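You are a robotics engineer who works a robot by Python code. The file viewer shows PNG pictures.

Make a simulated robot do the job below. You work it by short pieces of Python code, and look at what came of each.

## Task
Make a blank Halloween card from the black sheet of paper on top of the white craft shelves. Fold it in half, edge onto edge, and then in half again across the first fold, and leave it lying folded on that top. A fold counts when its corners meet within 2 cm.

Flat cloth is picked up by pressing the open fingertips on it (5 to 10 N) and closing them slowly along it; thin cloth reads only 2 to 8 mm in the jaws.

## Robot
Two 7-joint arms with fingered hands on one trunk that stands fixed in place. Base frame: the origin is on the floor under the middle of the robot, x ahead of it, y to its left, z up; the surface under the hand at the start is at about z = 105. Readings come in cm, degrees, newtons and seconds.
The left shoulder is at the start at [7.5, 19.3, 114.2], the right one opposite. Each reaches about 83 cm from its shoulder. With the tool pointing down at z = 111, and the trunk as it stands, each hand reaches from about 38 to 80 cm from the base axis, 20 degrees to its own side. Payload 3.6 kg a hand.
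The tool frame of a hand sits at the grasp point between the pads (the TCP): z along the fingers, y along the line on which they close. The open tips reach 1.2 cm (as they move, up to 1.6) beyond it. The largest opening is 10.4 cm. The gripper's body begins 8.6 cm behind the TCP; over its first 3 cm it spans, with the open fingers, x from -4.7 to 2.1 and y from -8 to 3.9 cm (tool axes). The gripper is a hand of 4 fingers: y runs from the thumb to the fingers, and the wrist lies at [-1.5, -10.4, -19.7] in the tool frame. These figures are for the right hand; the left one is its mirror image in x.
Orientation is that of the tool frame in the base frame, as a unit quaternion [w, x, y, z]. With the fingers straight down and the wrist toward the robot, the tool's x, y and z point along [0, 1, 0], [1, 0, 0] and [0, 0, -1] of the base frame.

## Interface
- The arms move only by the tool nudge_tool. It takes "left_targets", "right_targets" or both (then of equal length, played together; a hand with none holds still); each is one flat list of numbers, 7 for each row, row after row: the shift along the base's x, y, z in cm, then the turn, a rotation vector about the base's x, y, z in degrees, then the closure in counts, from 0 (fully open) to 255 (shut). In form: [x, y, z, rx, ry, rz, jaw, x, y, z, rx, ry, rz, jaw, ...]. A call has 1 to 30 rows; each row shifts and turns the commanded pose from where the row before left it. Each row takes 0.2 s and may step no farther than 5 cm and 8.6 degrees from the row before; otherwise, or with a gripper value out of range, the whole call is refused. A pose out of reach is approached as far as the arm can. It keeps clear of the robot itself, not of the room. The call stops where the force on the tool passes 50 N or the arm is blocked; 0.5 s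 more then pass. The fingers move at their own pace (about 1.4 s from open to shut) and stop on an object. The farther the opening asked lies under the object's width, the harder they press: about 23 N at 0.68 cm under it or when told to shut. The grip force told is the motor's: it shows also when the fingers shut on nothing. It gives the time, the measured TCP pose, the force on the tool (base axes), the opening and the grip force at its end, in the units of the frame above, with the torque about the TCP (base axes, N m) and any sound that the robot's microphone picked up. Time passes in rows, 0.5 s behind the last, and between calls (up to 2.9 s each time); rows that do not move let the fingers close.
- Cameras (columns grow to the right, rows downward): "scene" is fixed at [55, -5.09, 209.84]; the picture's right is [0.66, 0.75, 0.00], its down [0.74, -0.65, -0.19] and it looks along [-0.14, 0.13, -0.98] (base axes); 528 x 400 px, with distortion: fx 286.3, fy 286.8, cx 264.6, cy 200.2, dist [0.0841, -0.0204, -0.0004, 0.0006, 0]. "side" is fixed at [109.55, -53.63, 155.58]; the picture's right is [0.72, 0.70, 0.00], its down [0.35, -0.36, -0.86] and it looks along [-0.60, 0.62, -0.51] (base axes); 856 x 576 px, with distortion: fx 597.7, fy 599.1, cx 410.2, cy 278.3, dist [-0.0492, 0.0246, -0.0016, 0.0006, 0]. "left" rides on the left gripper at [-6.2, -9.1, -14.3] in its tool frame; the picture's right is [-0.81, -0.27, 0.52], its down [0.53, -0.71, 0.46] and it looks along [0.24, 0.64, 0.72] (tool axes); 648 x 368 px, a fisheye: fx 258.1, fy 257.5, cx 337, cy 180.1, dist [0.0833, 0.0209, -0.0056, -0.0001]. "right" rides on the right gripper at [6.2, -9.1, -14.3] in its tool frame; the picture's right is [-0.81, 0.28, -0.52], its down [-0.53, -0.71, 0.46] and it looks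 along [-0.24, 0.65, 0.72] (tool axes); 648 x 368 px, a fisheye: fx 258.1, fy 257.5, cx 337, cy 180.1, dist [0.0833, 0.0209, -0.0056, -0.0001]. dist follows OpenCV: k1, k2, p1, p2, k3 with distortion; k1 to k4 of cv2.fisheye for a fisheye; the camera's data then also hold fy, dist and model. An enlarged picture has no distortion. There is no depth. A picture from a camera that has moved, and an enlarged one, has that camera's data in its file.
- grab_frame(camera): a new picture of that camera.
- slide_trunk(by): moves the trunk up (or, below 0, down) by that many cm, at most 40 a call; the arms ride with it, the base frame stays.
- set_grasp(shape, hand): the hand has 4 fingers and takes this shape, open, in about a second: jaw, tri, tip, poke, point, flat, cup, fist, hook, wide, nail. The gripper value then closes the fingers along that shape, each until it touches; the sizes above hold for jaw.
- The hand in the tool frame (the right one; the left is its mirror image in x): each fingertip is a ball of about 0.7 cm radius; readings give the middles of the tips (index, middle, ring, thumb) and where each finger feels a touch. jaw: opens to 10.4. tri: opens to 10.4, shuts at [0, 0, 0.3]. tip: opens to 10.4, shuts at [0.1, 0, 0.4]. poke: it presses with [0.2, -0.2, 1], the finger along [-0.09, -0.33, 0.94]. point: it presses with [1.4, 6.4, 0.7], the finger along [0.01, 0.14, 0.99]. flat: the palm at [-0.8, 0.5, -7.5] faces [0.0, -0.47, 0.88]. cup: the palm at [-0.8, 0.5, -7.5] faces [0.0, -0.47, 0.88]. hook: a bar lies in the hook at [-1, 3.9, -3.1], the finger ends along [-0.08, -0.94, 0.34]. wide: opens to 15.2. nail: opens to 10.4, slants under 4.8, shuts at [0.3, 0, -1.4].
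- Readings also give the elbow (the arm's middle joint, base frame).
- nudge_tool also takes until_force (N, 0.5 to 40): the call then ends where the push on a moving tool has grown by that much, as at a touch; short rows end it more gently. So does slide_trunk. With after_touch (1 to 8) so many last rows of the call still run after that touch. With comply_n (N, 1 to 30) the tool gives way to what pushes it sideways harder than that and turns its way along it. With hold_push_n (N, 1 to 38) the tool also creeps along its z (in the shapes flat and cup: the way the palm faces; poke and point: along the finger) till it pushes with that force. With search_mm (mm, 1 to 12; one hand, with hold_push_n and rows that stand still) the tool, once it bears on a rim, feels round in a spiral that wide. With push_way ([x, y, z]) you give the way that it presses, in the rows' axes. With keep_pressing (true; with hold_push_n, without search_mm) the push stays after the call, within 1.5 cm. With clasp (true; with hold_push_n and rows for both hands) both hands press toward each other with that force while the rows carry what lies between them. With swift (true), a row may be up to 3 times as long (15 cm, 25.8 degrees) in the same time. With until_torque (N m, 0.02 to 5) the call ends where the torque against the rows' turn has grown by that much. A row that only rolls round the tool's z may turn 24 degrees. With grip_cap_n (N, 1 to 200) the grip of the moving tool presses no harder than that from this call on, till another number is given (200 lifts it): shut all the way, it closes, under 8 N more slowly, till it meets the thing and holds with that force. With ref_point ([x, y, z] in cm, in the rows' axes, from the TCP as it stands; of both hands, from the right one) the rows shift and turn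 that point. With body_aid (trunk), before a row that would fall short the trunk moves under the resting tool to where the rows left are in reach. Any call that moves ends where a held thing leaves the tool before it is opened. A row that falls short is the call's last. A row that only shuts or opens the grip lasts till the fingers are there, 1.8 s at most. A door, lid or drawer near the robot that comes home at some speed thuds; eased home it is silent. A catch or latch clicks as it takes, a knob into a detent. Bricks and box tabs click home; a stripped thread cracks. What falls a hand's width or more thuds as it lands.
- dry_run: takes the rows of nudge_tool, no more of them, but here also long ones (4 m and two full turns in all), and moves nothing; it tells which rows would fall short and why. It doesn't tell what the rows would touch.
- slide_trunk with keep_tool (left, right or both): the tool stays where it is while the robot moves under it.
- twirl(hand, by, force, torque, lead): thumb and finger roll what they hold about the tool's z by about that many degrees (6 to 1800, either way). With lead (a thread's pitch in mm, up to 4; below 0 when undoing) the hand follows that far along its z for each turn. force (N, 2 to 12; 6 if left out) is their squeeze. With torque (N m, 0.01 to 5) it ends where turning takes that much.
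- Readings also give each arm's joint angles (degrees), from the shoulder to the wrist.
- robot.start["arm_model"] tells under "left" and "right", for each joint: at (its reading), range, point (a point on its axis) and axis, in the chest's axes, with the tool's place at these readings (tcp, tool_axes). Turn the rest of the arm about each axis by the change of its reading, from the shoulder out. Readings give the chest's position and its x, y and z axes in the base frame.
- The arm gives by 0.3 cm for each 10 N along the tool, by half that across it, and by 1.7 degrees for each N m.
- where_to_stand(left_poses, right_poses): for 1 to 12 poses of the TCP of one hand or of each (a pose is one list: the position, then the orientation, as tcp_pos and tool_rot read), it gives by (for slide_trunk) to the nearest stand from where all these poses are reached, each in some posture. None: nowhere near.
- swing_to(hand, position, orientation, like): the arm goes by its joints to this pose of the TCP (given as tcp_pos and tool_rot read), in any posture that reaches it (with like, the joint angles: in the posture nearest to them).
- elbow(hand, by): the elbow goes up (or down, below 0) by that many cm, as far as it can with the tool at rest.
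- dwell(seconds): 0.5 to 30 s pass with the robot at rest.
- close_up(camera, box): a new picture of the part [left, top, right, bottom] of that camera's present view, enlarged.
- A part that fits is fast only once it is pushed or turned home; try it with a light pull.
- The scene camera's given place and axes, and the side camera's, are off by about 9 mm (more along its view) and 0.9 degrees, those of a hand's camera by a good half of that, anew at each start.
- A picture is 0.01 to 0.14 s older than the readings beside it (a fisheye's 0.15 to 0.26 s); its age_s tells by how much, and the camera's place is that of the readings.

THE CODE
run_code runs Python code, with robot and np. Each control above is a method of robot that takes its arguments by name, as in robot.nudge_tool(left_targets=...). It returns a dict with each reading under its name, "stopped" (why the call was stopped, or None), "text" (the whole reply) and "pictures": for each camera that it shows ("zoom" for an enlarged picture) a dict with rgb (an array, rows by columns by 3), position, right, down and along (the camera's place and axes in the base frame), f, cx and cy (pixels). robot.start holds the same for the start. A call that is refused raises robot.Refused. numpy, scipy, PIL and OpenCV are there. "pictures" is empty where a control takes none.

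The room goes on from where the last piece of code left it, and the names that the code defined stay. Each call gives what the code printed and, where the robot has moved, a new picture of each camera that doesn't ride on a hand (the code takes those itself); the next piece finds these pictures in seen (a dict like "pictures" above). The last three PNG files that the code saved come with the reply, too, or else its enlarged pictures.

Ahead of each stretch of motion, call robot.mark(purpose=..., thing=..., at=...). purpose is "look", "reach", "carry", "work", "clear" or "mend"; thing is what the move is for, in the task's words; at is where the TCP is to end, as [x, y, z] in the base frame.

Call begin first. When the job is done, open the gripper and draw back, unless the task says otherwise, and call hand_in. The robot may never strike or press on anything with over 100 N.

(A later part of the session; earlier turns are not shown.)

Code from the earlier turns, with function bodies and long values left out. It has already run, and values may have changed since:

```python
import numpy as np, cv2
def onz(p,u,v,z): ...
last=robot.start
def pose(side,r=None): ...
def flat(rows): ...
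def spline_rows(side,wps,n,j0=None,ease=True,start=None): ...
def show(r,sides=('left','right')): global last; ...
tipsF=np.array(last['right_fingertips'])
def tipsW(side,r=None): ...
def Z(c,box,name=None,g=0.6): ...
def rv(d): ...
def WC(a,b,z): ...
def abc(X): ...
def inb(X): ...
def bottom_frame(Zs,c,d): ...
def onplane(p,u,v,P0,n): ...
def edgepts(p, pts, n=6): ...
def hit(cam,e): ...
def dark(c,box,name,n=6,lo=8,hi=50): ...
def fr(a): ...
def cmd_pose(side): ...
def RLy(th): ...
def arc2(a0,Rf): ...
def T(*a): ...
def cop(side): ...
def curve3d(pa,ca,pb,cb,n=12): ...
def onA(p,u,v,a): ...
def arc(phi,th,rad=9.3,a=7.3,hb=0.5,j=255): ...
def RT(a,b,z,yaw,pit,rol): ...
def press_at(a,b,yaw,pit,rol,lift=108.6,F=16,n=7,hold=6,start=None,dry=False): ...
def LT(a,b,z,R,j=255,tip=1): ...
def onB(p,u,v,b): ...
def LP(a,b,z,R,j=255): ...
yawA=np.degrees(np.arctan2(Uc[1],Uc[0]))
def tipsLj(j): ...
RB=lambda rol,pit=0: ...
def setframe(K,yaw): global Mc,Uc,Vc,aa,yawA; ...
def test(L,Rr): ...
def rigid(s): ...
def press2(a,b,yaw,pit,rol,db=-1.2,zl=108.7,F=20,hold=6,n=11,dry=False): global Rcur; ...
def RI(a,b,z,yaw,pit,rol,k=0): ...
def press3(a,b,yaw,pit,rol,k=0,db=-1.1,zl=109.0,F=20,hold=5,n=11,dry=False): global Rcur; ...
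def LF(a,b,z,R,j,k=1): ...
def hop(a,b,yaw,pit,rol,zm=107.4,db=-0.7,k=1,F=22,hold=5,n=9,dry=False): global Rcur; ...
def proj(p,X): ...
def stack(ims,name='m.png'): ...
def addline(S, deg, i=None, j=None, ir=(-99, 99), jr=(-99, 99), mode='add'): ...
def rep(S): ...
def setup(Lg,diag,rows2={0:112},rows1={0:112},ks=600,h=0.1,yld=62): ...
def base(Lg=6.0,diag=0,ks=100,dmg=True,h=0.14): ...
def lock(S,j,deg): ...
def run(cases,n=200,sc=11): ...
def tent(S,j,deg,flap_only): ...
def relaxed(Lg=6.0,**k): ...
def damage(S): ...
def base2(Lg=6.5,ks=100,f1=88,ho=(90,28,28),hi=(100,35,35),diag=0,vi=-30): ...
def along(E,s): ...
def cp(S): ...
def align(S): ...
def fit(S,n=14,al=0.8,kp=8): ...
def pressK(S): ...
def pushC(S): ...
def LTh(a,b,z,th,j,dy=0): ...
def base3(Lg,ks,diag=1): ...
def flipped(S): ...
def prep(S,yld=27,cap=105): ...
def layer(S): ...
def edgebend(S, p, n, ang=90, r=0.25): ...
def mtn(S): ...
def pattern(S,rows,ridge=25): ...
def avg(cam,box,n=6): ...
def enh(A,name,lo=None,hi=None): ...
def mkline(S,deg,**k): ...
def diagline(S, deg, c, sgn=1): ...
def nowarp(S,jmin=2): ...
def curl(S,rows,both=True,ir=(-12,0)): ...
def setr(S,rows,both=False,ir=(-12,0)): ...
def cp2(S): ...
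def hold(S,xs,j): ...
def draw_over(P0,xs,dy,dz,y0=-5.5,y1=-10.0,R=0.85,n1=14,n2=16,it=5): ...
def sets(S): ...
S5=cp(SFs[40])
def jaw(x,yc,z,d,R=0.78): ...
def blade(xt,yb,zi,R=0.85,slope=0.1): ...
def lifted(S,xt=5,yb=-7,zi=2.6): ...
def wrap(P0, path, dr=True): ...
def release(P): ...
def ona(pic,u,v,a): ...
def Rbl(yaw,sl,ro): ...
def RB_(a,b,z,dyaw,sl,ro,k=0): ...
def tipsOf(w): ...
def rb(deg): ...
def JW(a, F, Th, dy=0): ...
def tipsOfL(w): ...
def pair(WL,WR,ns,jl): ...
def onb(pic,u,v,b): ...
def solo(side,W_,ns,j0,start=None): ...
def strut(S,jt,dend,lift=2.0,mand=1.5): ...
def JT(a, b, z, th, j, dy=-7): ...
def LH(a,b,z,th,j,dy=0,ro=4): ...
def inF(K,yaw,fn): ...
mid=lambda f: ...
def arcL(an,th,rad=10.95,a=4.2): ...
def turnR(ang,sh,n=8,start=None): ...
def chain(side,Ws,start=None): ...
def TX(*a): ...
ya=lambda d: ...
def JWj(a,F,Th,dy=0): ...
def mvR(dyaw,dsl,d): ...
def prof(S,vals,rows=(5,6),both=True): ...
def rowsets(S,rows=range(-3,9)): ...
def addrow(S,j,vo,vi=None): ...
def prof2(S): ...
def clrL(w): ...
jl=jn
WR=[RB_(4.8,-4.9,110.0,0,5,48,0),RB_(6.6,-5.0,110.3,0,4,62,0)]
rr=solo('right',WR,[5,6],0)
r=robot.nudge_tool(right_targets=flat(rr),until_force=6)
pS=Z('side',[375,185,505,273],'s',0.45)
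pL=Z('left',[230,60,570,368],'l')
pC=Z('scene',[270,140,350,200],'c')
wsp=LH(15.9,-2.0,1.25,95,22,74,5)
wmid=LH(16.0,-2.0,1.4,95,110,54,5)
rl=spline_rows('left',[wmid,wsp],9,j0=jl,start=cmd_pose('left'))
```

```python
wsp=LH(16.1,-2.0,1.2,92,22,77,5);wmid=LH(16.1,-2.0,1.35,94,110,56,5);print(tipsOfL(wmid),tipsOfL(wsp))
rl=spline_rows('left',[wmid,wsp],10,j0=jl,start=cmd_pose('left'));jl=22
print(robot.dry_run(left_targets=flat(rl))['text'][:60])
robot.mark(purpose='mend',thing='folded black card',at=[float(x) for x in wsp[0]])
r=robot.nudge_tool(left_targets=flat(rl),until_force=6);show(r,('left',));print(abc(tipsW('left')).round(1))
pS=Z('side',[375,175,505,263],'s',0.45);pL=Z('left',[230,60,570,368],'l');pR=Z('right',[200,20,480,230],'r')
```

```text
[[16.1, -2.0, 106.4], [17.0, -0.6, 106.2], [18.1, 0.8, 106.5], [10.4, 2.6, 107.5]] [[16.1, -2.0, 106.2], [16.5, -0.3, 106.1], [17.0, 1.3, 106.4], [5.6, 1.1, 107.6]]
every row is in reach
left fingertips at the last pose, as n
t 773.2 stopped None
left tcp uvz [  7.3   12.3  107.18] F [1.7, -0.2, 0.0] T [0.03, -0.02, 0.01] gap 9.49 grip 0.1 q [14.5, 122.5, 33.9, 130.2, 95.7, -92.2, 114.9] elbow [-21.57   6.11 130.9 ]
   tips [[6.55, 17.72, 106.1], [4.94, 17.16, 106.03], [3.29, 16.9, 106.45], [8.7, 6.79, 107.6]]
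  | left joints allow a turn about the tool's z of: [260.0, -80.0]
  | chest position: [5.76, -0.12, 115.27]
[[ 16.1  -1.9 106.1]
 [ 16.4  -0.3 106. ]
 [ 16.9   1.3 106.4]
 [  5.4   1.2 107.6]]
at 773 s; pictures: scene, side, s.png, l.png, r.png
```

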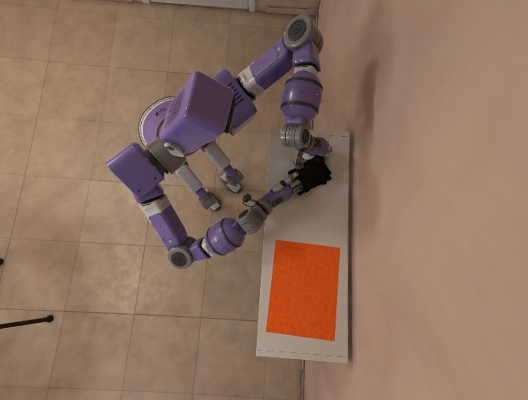

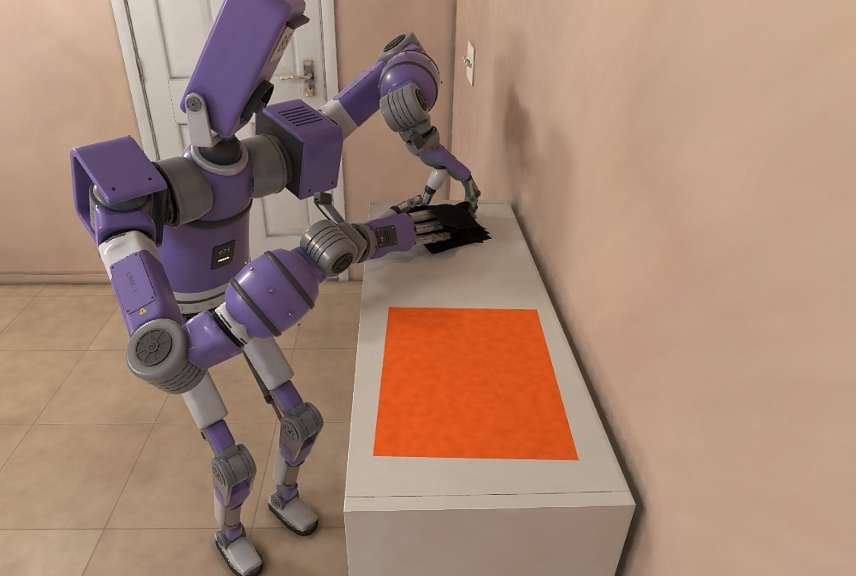

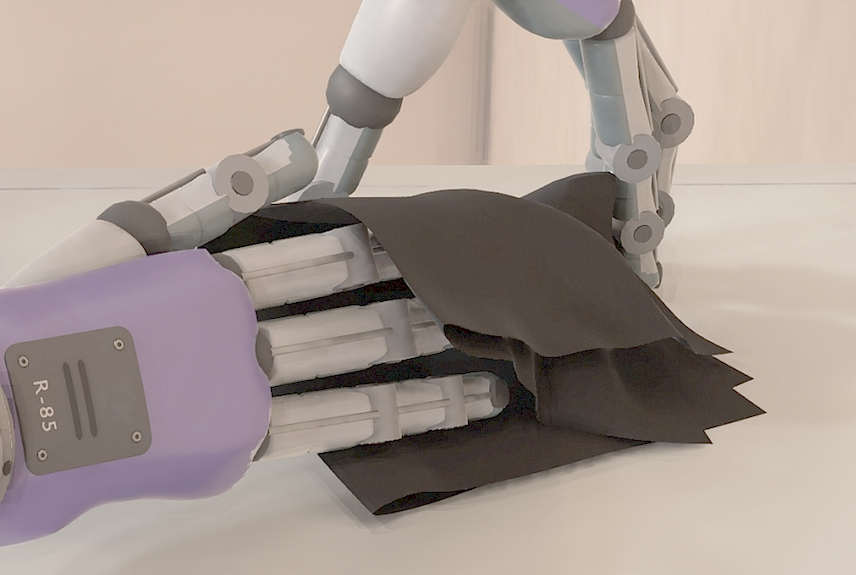

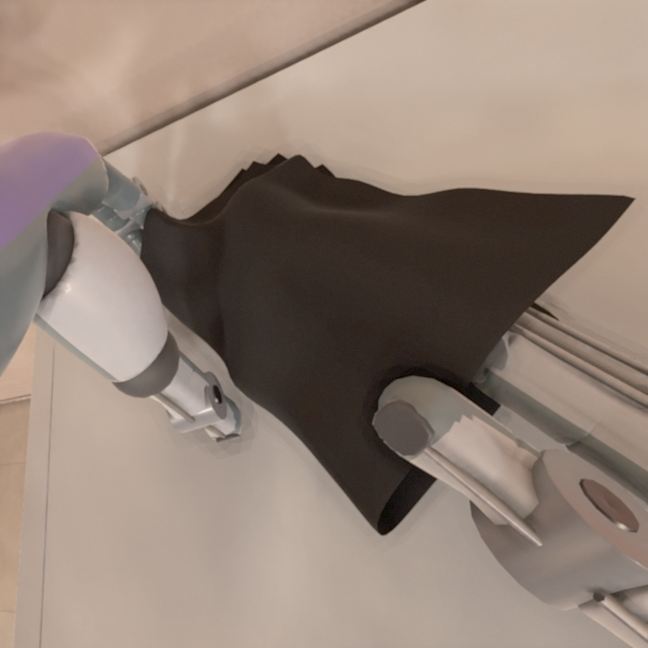

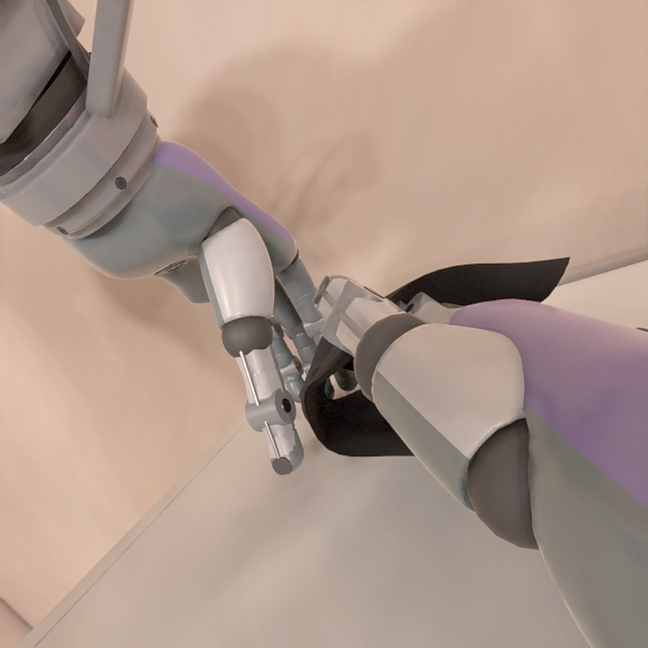

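```python
import inspect
ps=Z('side',[375,185,505,273],'s.png',1.0) if False else None
```

```text
at 773 s; pictures: none, as the robot has not moved
```

```python
ps=Z('side',[375,185,505,273],'s.png')
pl=Z('left',[230,60,570,368],'l.png')
pr_=Z('right',[200,20,480,230],'r.png')
show({'stopped':None,'text':''})
print(yawA, cmd_pose('left')[0],cmd_pose('right')[0])
```

```text
t None stopped None
left tcp uvz [  7.3   12.3  107.18] F [1.7, -0.2, 0.0] T [0.03, -0.02, 0.01] gap 9.49 grip 0.1 q [14.5, 122.5, 33.9, 130.2, 95.7, -92.2, 114.9] elbow [-21.57   6.11 130.9 ]
   tips [[6.55, 17.72, 106.1], [4.94, 17.16, 106.03], [3.29, 16.9, 106.45], [8.7, 6.79, 107.6]]
right tcp uvz [ 12.65   1.74 106.73] F [-1.0, -0.4, 0.6] T [-0.01, -0.01, 0.03] gap 0.0 grip 0.1 q [90.7, 19.1, -58.8, 109.2, -84.3, 46.3, -139.8] elbow [ 42.14 -33.06 100.77]
   tips [[13.88, 10.93, 110.52], [14.38, 12.27, 108.4], [15.75, 11.87, 106.47], [14.76, 6.47, 113.38]]
  | 
74.65168713095548 [ 39.94  29.81 107.16] [ 36.57  18.38 106.77]
at 773 s; pictures: scene, side, s.png.png, l.png.png, r.png.png
```

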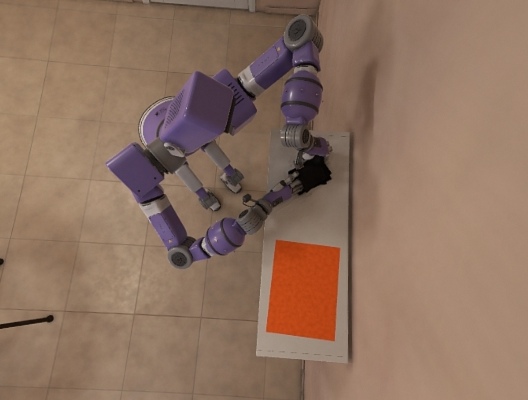

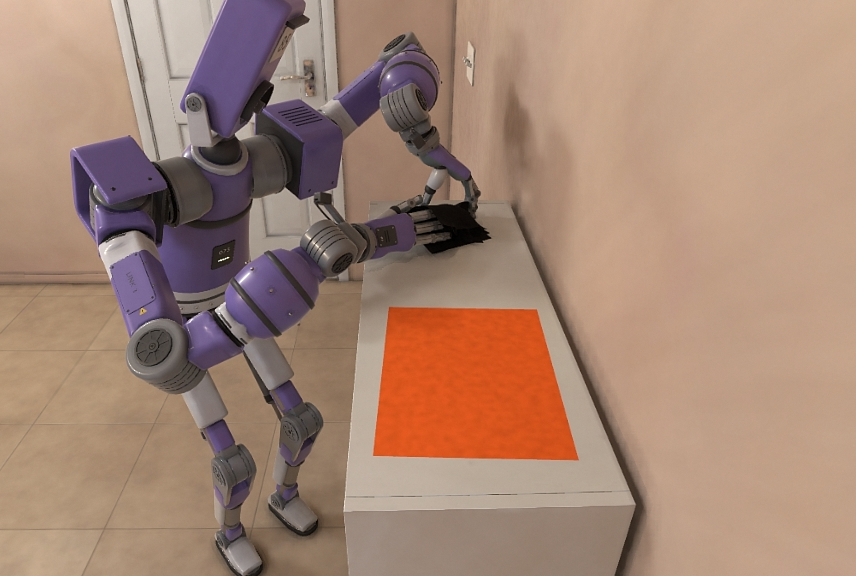

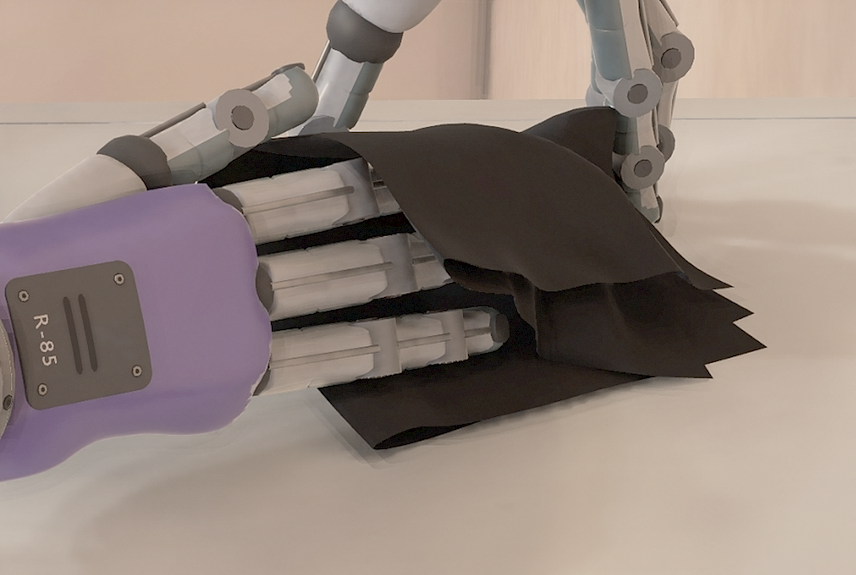

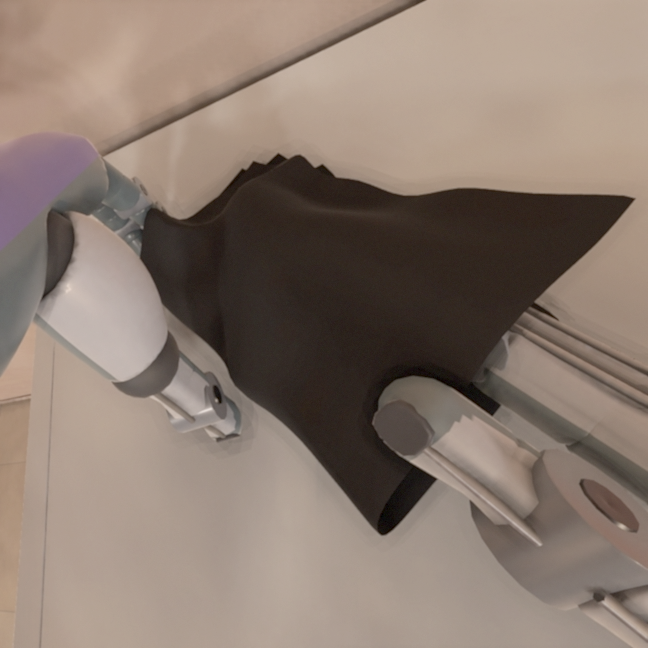

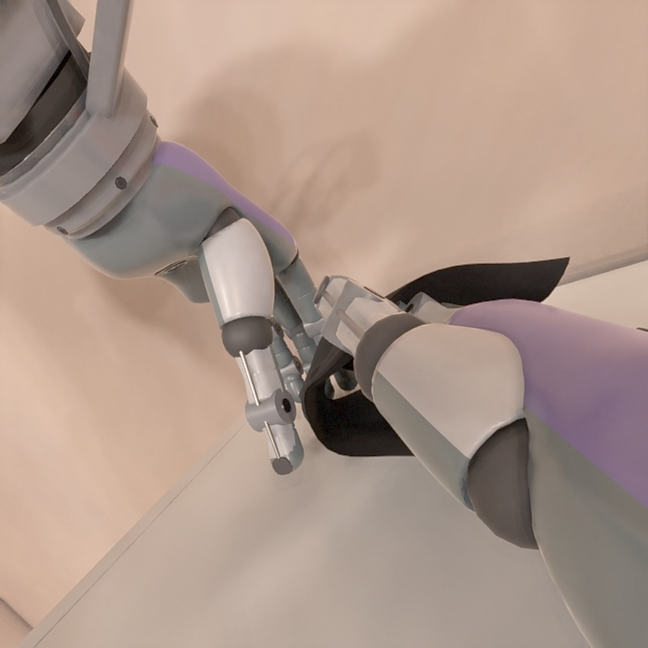

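```python
for w in [RB_(6.6,-5.0,110.3,0,4,62),RB_(7.0,-4.8,110.4,3,5,76),RB_(7.5,-4.6,110.4,5,6,90),RB_(9.3,-4.4,110.4,5,6,90),RB_(9.3,-4.4,110.4,5,3,90)]:
    print(tipsOf(w))
Ws=[RB_(7.0,-4.8,110.4,3,5,76),RB_(7.5,-4.6,110.4,5,6,90),RB_(9.3,-4.4,110.4,5,6,90)]
print(robot.dry_run(right_targets=flat(chain('right',Ws)))['text'])
print(tipsF)
```

```text
[[6.6, -5.0, 110.3], [7.6, -6.2, 108.3], [6.5, -7.0, 106.5], [2.1, -3.2, 113.8]]
[[7.0, -4.8, 110.4], [8.0, -5.4, 108.1], [6.8, -5.8, 106.2], [2.5, -4.0, 114.3]]
[[7.5, -4.6, 110.4], [8.4, -4.6, 108.0], [7.2, -4.6, 106.1], [3.2, -4.9, 114.6]]
[[9.3, -4.4, 110.4], [10.2, -4.4, 108.0], [9.0, -4.4, 106.1], [5.0, -4.7, 114.6]]
[[9.3, -4.4, 110.4], [10.3, -4.4, 108.1], [9.2, -4.3, 106.1], [4.8, -4.7, 114.3]]
every row is in reach
right fingertips at the last pose, as now bent (base frame): [[43.9, 27.1, 110.4], [44.1, 27.9, 108.1], [43.8, 26.8, 106.0], [43.2, 22.9, 113.8]]
[[ 1.14  9.35 -2.24]
 [-1.14 10.42 -1.78]
 [-3.18  9.44 -2.12]
 [ 4.82  5.11 -4.38]]
at 773 s; pictures: scene, side
```

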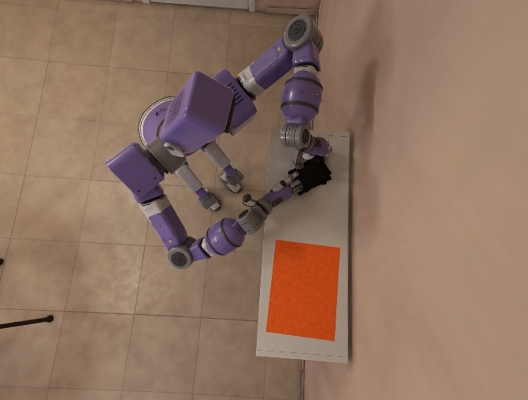

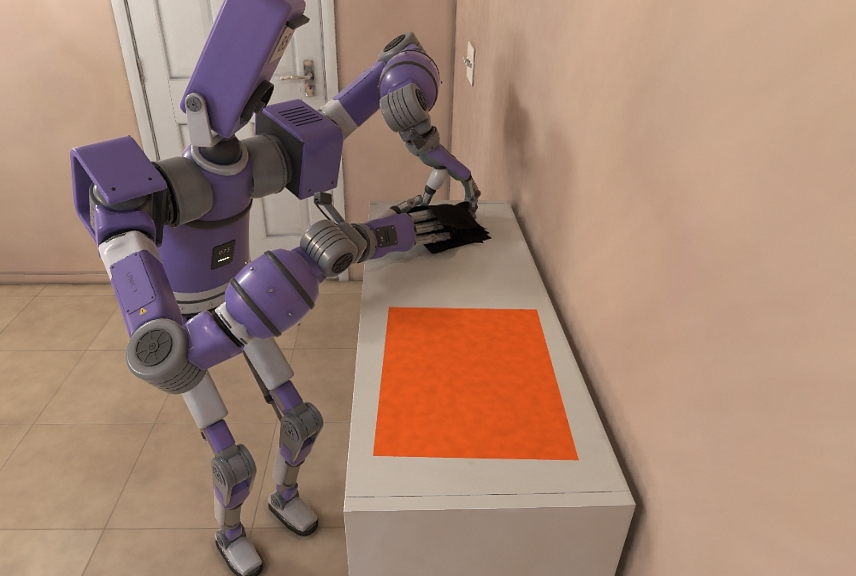

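```python
Ws=[RB_(7.0,-4.8,110.4,3,5,76),RB_(7.5,-4.6,110.4,5,5,90)]
rows=solo('right',Ws,[5,5],0)
robot.mark(purpose='mend',thing='black sheet of paper',at=Ws[-1][0].round(1).tolist())
r=robot.nudge_tool(right_targets=flat(rows));show(r)
ps=Z('side',[375,185,505,273],'s')
pl=Z('left',[230,60,570,368],'l')
pr_=Z('right',[200,20,480,230],'r')
```

```text
t 775.6 stopped None
left tcp uvz [  7.27  12.31 107.17] F [-0.5, 0.1, 0.3] T [-0.02, 0.02, 0.01] gap 9.49 grip 0.1 q [14.6, 122.4, 33.9, 130.2, 95.7, -92.2, 114.7] elbow [-21.57   6.11 130.9 ]
   tips [[6.53, 17.73, 106.08], [4.92, 17.27, 106.04], [3.27, 16.92, 106.44], [8.66, 6.79, 107.59]]
right tcp uvz [ 11.41   1.78 110.03] F [0.6, 0.2, -0.5] T [0.01, -0.03, -0.01] gap 0.0 grip 0.0 q [85.6, 15.6, -56.1, 104.4, -69.5, 45.4, -131.3] elbow [ 40.25 -32.19  98.19]
   tips [[13.18, 11.61, 110.61], [12.68, 12.35, 108.22], [13.32, 11.22, 106.19], [15.52, 8.05, 113.87]]
  | right joints allow a turn about the tool's z of: [130.0, -30.0]
  | chest position: [5.75, -0.11, 115.24]
at 776 s; pictures: scene, side, s.png, l.png, r.png
```

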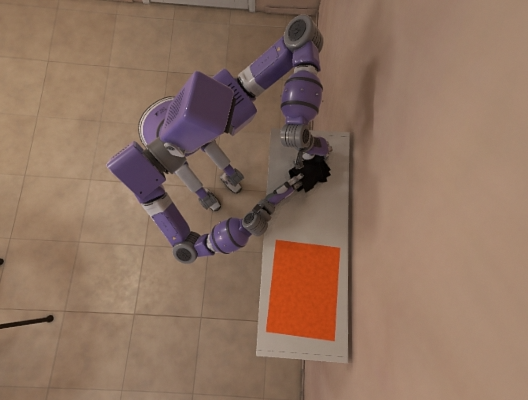

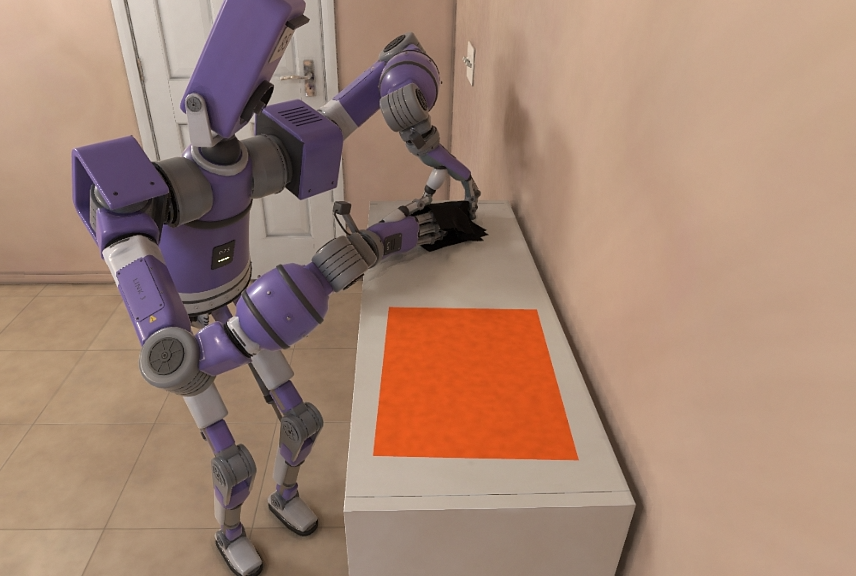

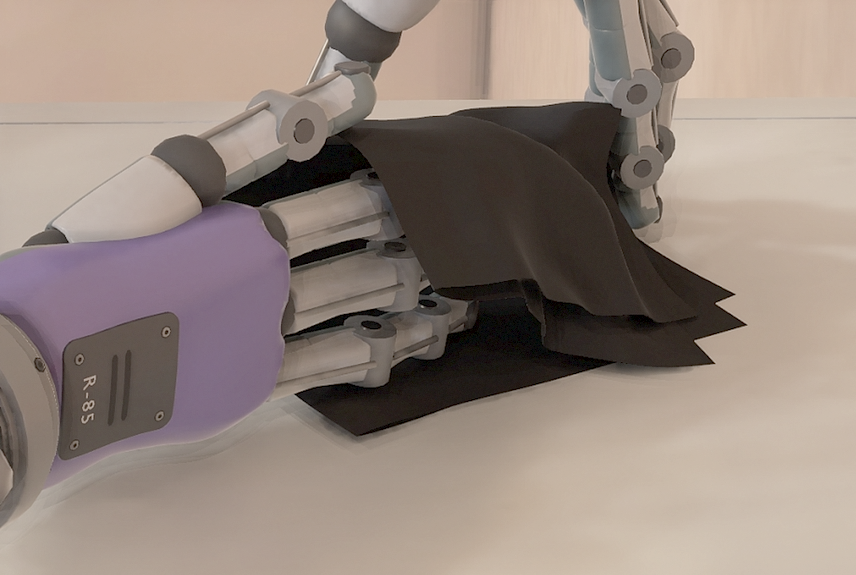

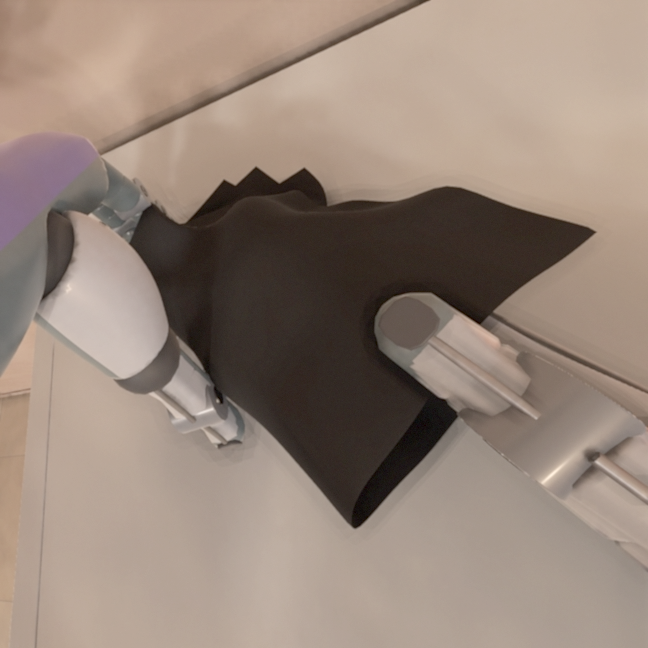

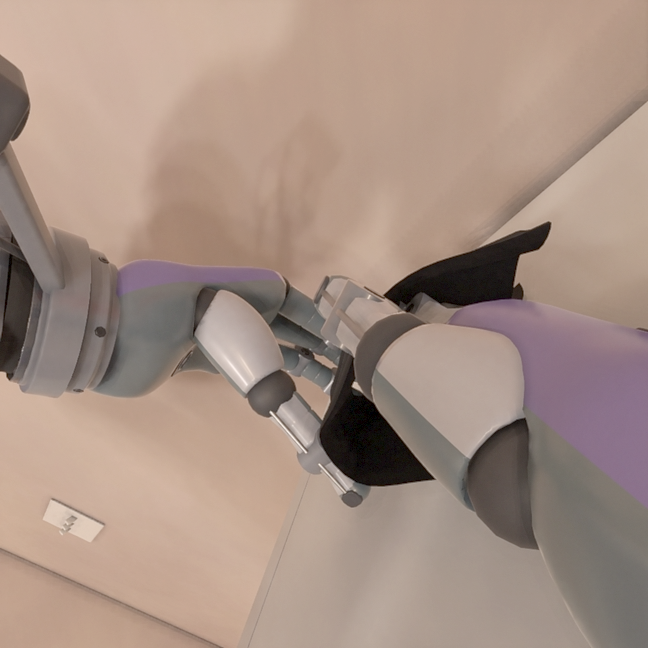

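```python
print('M2',T((ps,440,292),(pl,596,232)))
for sp in [(697,317),(714,363),(747,324),(735,295)]:
    print(sp,[T((ps,*sp),(pl,*lp)) for lp in [(224,180),(257,167),(305,168)]], abc(onz(ps,*sp,105.2)).round(1))
print('M1',abc(onz(ps,358,435,105.2)).round(1),abc(onz(ps,297,393,105.2)).round(1))
print('K',[abc(onz(pl,356,527,z)).round(1).tolist() for z in (106,107,108,109,110)])
print('K',T((pl,356,527),(pr_,325,445)))
psc=Z('scene',[270,140,350,200],'sc')
print(abc(np.array(last['left_fingertips'])@pose('left')[1].T+pose('left')[0]).round(1),abc(np.array(last['right_fingertips'])@pose('right')[1].T+pose('right')[0]).round(1))
```

```text
M2 ([2.4, -11.2, 110.3], [0.09, 0.09])
(697, 317) [([15.6, -6.5, 104.8], [0.66, 0.66]), ([14.1, -8.2, 105.8], [0.48, 0.48]), ([12.2, -9.7, 106.4], [0.18, 0.18])] [ 14.1  -7.6 105.2]
(714, 363) [([16.4, -6.7, 103.3], [0.9, 0.9]), ([14.8, -8.5, 104.4], [0.7, 0.7]), ([12.8, -10.1, 105.1], [0.01, 0.01])] [ 12.7 -10.3 105.2]
(747, 324) [([16.8, -6.8, 104.0], [0.15, 0.15]), ([15.2, -8.6, 105.1], [0.03, 0.03]), ([13.2, -10.2, 105.8], [0.71, 0.71])] [ 15.1  -8.8 105.2]
(735, 295) [([16.2, -6.7, 105.0], [0.02, 0.02]), ([14.7, -8.4, 106.0], [0.15, 0.15]), ([12.8, -10.0, 106.7], [0.8, 0.8])] [ 16.   -7.  105.2]
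M1 [  1.5  -8.8 105.2] [  1.4  -5.7 105.2]
K [[0.2, -0.3, 106.0], [0.3, -0.5, 107.0], [0.5, -0.7, 108.0], [0.6, -1.0, 109.0], [0.8, -1.2, 110.0]]
K ([1.0, -1.6, 111.7], [0.05, 0.05])
[[ 16.2  -1.9 106.1]
 [ 16.5  -0.3 106. ]
 [ 16.9   1.3 106.4]
 [  5.5   1.2 107.6]] [[  7.7  -5.  110.6]
 [  8.5  -4.9 108.2]
 [  7.3  -5.  106.2]
 [  3.4  -5.5 113.9]]
at 776 s; pictures: sc.png
```

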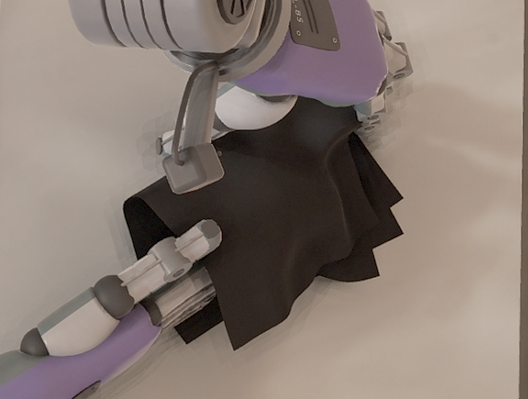

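```python
print('K',T((pl,356,527),(psc,124,203)),T((pl,356,527),(psc,124,203),(pr_,322,440)))
print('M2',T((ps,440,292),(pl,596,232),(psc,234,350)))
print('M1',T((ps,358,435),(psc,187,344)))
print('B',T((ps,714,363),(pl,305,168),(psc,379,276)))
print('A',T((ps,747,324),(pl,257,167),(psc,403,233)))
print('D',T((ps,735,295),(pl,224,180),(psc,403,199)))
print('C',T((ps,697,317),(psc,378,222)),T((ps,697,317),(psc,380,230)))
print('Hf',[T((ps,605,103),(pl,u,v)) for u,v in [(132,245),(150,207),(135,235)]])
ps2=Z('scene',[295,152,340,192],'sc2',0.45)
pl2=Z('left',[280,110,440,270],'l2',0.45)
```

```text
K ([0.9, -1.3, 110.8], [0.01, 0.01]) ([0.9, -1.7, 111.9], [0.18, 0.23, 0.14])
M2 ([2.5, -11.1, 110.4], [0.09, 0.15, 0.13])
M1 ([1.5, -8.9, 105.3], [0.02, 0.02])
B ([12.9, -10.1, 105.1], [0.02, 0.06, 0.07])
A ([15.3, -8.5, 105.1], [0.0, 0.1, 0.1])
D ([16.3, -6.7, 105.0], [0.03, 0.02, 0.03])
C ([14.4, -7.3, 105.0], [0.01, 0.01]) ([14.1, -7.7, 105.2], [0.08, 0.08])
Hf [([15.2, -0.5, 108.8], [0.54, 0.54]), ([14.2, -2.6, 110.2], [0.06, 0.06]), ([15.0, -1.0, 109.1], [0.35, 0.35])]
at 776 s; pictures: sc2.png, l2.png
```

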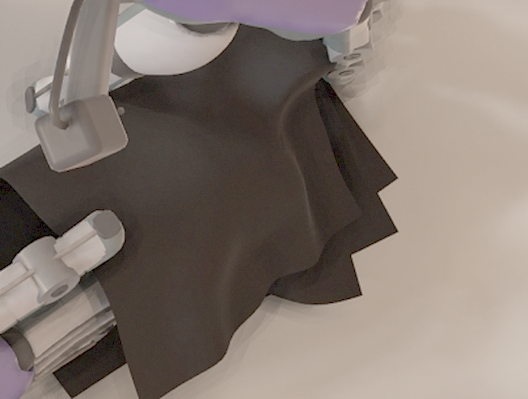

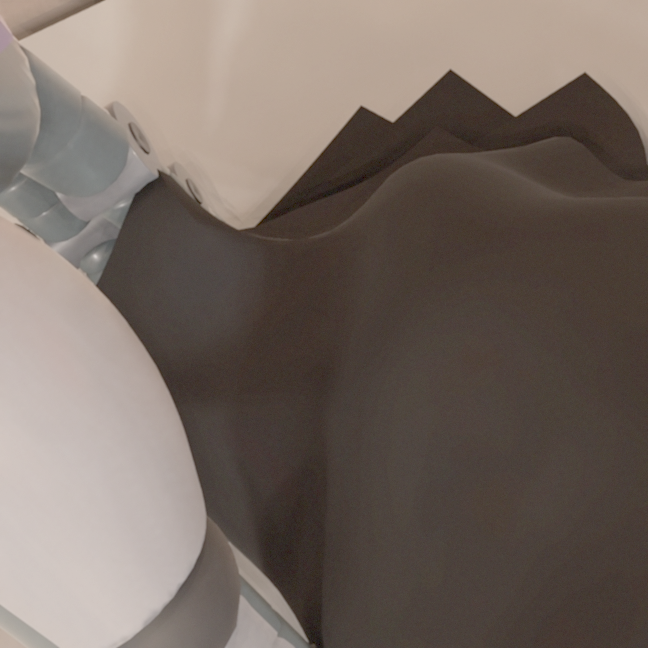

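```python
import qs
print(open(qs.__file__).read())
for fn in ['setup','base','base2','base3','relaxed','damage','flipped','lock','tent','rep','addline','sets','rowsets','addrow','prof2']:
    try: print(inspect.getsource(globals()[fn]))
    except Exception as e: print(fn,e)
print(S5.B,S5.h,S5.w,np.degrees(np.unique(np.round(S5.yld,3))) if hasattr(S5.yld,'__len__') else np.degrees(S5.yld))
```

```text
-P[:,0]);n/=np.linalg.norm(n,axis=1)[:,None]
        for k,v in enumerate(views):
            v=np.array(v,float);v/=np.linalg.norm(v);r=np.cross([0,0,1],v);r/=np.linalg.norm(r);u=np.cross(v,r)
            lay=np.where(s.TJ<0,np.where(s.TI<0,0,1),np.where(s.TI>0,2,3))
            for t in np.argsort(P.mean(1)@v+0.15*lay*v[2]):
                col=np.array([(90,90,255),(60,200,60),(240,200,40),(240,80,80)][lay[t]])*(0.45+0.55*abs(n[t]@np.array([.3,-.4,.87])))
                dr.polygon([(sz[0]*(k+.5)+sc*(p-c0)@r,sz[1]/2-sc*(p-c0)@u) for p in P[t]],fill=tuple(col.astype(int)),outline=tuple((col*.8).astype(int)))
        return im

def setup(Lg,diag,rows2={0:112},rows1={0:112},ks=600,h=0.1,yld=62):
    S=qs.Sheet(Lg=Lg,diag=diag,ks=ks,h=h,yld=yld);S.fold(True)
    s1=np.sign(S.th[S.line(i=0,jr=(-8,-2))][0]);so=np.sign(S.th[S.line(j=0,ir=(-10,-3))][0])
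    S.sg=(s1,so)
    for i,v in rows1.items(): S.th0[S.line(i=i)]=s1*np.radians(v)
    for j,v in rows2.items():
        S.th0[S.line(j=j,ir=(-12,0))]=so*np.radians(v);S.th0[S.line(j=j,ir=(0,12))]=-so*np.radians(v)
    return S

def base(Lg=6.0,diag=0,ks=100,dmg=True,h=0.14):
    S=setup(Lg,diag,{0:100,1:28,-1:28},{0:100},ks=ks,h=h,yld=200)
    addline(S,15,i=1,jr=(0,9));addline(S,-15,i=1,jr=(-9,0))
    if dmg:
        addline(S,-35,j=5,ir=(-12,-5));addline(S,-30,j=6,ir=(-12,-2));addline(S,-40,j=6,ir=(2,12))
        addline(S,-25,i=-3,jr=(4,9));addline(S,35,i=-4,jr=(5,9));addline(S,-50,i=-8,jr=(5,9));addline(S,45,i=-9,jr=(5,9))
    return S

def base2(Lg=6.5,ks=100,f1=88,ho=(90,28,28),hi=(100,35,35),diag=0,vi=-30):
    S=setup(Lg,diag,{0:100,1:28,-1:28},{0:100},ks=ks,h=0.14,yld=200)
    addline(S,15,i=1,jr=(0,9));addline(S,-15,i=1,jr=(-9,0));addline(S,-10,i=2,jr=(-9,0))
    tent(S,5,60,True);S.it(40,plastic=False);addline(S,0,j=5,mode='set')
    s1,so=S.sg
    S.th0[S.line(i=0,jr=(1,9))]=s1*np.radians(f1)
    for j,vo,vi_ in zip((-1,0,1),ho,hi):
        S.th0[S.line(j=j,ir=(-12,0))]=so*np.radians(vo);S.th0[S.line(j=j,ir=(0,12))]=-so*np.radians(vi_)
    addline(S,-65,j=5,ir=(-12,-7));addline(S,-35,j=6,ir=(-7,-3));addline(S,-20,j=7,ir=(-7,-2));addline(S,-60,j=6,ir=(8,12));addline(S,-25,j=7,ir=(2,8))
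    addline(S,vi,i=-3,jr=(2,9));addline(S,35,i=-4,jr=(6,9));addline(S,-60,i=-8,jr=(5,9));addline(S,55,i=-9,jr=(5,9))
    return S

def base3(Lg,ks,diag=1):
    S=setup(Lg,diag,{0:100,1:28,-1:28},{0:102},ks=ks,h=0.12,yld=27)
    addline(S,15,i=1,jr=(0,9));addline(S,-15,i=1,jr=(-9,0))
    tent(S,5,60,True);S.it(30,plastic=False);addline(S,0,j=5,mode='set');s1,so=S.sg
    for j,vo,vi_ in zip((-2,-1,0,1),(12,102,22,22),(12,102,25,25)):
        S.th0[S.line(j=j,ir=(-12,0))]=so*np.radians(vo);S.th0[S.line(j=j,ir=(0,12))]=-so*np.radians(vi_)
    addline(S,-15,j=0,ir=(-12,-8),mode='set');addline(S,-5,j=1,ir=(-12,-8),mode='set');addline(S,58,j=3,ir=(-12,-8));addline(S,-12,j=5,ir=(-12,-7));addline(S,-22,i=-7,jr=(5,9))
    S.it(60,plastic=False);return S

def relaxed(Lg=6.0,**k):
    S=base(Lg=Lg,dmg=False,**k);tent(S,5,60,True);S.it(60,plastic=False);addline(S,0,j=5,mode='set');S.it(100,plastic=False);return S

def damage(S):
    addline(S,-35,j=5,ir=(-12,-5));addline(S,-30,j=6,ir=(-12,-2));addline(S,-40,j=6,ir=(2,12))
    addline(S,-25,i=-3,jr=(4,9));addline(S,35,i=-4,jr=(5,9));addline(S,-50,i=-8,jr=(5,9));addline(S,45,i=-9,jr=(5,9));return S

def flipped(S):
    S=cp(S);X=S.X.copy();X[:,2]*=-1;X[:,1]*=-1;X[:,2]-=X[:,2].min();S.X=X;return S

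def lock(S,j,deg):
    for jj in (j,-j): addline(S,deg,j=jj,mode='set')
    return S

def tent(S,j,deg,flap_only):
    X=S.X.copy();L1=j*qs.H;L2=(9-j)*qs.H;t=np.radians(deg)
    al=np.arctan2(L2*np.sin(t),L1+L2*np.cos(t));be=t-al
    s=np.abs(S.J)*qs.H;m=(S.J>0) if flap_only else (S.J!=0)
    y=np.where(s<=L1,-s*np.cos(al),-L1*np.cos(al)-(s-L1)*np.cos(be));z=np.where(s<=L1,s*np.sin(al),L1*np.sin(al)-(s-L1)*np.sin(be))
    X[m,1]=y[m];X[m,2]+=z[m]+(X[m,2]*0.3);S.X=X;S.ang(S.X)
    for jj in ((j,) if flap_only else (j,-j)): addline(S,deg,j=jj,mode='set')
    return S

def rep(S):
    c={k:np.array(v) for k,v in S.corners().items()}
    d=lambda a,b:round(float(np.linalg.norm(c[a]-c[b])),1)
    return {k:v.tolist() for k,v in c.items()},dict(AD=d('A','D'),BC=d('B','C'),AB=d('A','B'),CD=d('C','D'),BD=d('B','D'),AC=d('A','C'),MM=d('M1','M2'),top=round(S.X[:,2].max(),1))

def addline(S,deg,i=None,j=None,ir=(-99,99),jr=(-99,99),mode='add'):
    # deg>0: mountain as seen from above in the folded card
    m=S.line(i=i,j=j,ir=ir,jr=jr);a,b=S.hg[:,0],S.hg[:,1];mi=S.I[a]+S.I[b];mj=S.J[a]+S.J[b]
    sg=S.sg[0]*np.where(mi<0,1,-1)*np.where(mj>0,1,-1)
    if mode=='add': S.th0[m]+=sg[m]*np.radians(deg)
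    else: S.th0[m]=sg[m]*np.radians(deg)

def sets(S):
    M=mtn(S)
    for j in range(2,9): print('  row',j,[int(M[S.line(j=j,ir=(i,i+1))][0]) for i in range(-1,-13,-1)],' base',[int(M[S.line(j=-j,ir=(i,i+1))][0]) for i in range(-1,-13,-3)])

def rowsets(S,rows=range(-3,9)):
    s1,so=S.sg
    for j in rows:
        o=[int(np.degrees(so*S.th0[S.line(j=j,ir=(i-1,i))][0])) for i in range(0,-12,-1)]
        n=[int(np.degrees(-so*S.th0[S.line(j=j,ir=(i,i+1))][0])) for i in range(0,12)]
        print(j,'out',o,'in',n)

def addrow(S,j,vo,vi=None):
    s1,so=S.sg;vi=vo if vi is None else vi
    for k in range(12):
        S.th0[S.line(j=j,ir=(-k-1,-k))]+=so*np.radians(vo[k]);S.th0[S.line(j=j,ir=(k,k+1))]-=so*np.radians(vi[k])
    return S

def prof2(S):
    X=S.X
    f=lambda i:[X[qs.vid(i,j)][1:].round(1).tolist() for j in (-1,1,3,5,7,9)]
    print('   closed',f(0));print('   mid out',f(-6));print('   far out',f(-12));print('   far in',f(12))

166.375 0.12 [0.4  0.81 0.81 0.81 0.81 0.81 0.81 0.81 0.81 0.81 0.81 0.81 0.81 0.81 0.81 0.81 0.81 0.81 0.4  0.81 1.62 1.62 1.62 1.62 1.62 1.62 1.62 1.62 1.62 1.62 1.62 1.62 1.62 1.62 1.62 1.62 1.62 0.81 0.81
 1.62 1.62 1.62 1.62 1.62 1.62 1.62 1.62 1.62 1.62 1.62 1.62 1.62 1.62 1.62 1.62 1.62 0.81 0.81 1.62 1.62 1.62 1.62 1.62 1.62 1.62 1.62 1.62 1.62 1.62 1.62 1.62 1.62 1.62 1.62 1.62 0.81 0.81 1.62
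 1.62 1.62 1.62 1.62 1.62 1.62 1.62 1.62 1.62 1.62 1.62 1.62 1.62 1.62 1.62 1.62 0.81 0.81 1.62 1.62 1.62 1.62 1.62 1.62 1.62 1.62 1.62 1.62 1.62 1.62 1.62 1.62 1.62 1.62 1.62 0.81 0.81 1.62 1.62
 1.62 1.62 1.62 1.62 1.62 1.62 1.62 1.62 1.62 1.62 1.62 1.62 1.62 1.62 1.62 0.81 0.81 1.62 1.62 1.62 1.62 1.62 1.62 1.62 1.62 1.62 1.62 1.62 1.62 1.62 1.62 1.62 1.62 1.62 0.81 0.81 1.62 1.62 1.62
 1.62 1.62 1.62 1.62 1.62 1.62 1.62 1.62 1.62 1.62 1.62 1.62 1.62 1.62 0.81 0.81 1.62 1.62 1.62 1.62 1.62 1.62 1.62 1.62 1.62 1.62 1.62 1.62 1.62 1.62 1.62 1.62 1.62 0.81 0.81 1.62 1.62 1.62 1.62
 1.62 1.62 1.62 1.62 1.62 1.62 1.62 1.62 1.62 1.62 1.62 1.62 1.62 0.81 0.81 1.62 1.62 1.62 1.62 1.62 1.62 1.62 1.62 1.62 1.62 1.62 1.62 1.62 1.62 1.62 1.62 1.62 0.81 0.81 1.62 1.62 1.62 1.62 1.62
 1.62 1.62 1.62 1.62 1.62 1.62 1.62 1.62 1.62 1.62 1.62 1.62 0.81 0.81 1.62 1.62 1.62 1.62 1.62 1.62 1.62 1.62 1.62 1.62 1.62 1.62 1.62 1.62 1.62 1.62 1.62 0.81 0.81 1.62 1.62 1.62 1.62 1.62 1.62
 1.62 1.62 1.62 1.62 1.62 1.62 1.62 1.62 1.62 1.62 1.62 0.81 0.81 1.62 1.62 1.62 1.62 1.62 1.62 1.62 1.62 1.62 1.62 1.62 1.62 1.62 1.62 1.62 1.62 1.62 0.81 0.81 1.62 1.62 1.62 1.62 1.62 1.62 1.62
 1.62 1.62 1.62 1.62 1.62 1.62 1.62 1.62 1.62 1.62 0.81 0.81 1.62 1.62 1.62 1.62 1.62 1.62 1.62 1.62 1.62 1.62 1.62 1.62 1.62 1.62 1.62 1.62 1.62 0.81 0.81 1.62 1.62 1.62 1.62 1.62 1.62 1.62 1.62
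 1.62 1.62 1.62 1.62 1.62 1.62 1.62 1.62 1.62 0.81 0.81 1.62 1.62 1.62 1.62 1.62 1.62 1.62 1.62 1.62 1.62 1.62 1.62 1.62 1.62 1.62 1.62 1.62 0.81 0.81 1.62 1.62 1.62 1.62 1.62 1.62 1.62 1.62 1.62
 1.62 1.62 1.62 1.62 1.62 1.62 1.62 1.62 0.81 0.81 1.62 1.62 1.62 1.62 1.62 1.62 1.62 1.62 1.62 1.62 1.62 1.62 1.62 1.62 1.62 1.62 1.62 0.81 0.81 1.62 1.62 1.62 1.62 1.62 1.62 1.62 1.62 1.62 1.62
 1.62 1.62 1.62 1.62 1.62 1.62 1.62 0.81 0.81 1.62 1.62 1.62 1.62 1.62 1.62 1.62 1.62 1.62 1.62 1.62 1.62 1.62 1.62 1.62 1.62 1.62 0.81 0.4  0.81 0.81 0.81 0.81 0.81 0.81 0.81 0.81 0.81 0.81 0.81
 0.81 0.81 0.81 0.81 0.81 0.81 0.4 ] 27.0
at 776 s; pictures: none, as the robot has not moved
```

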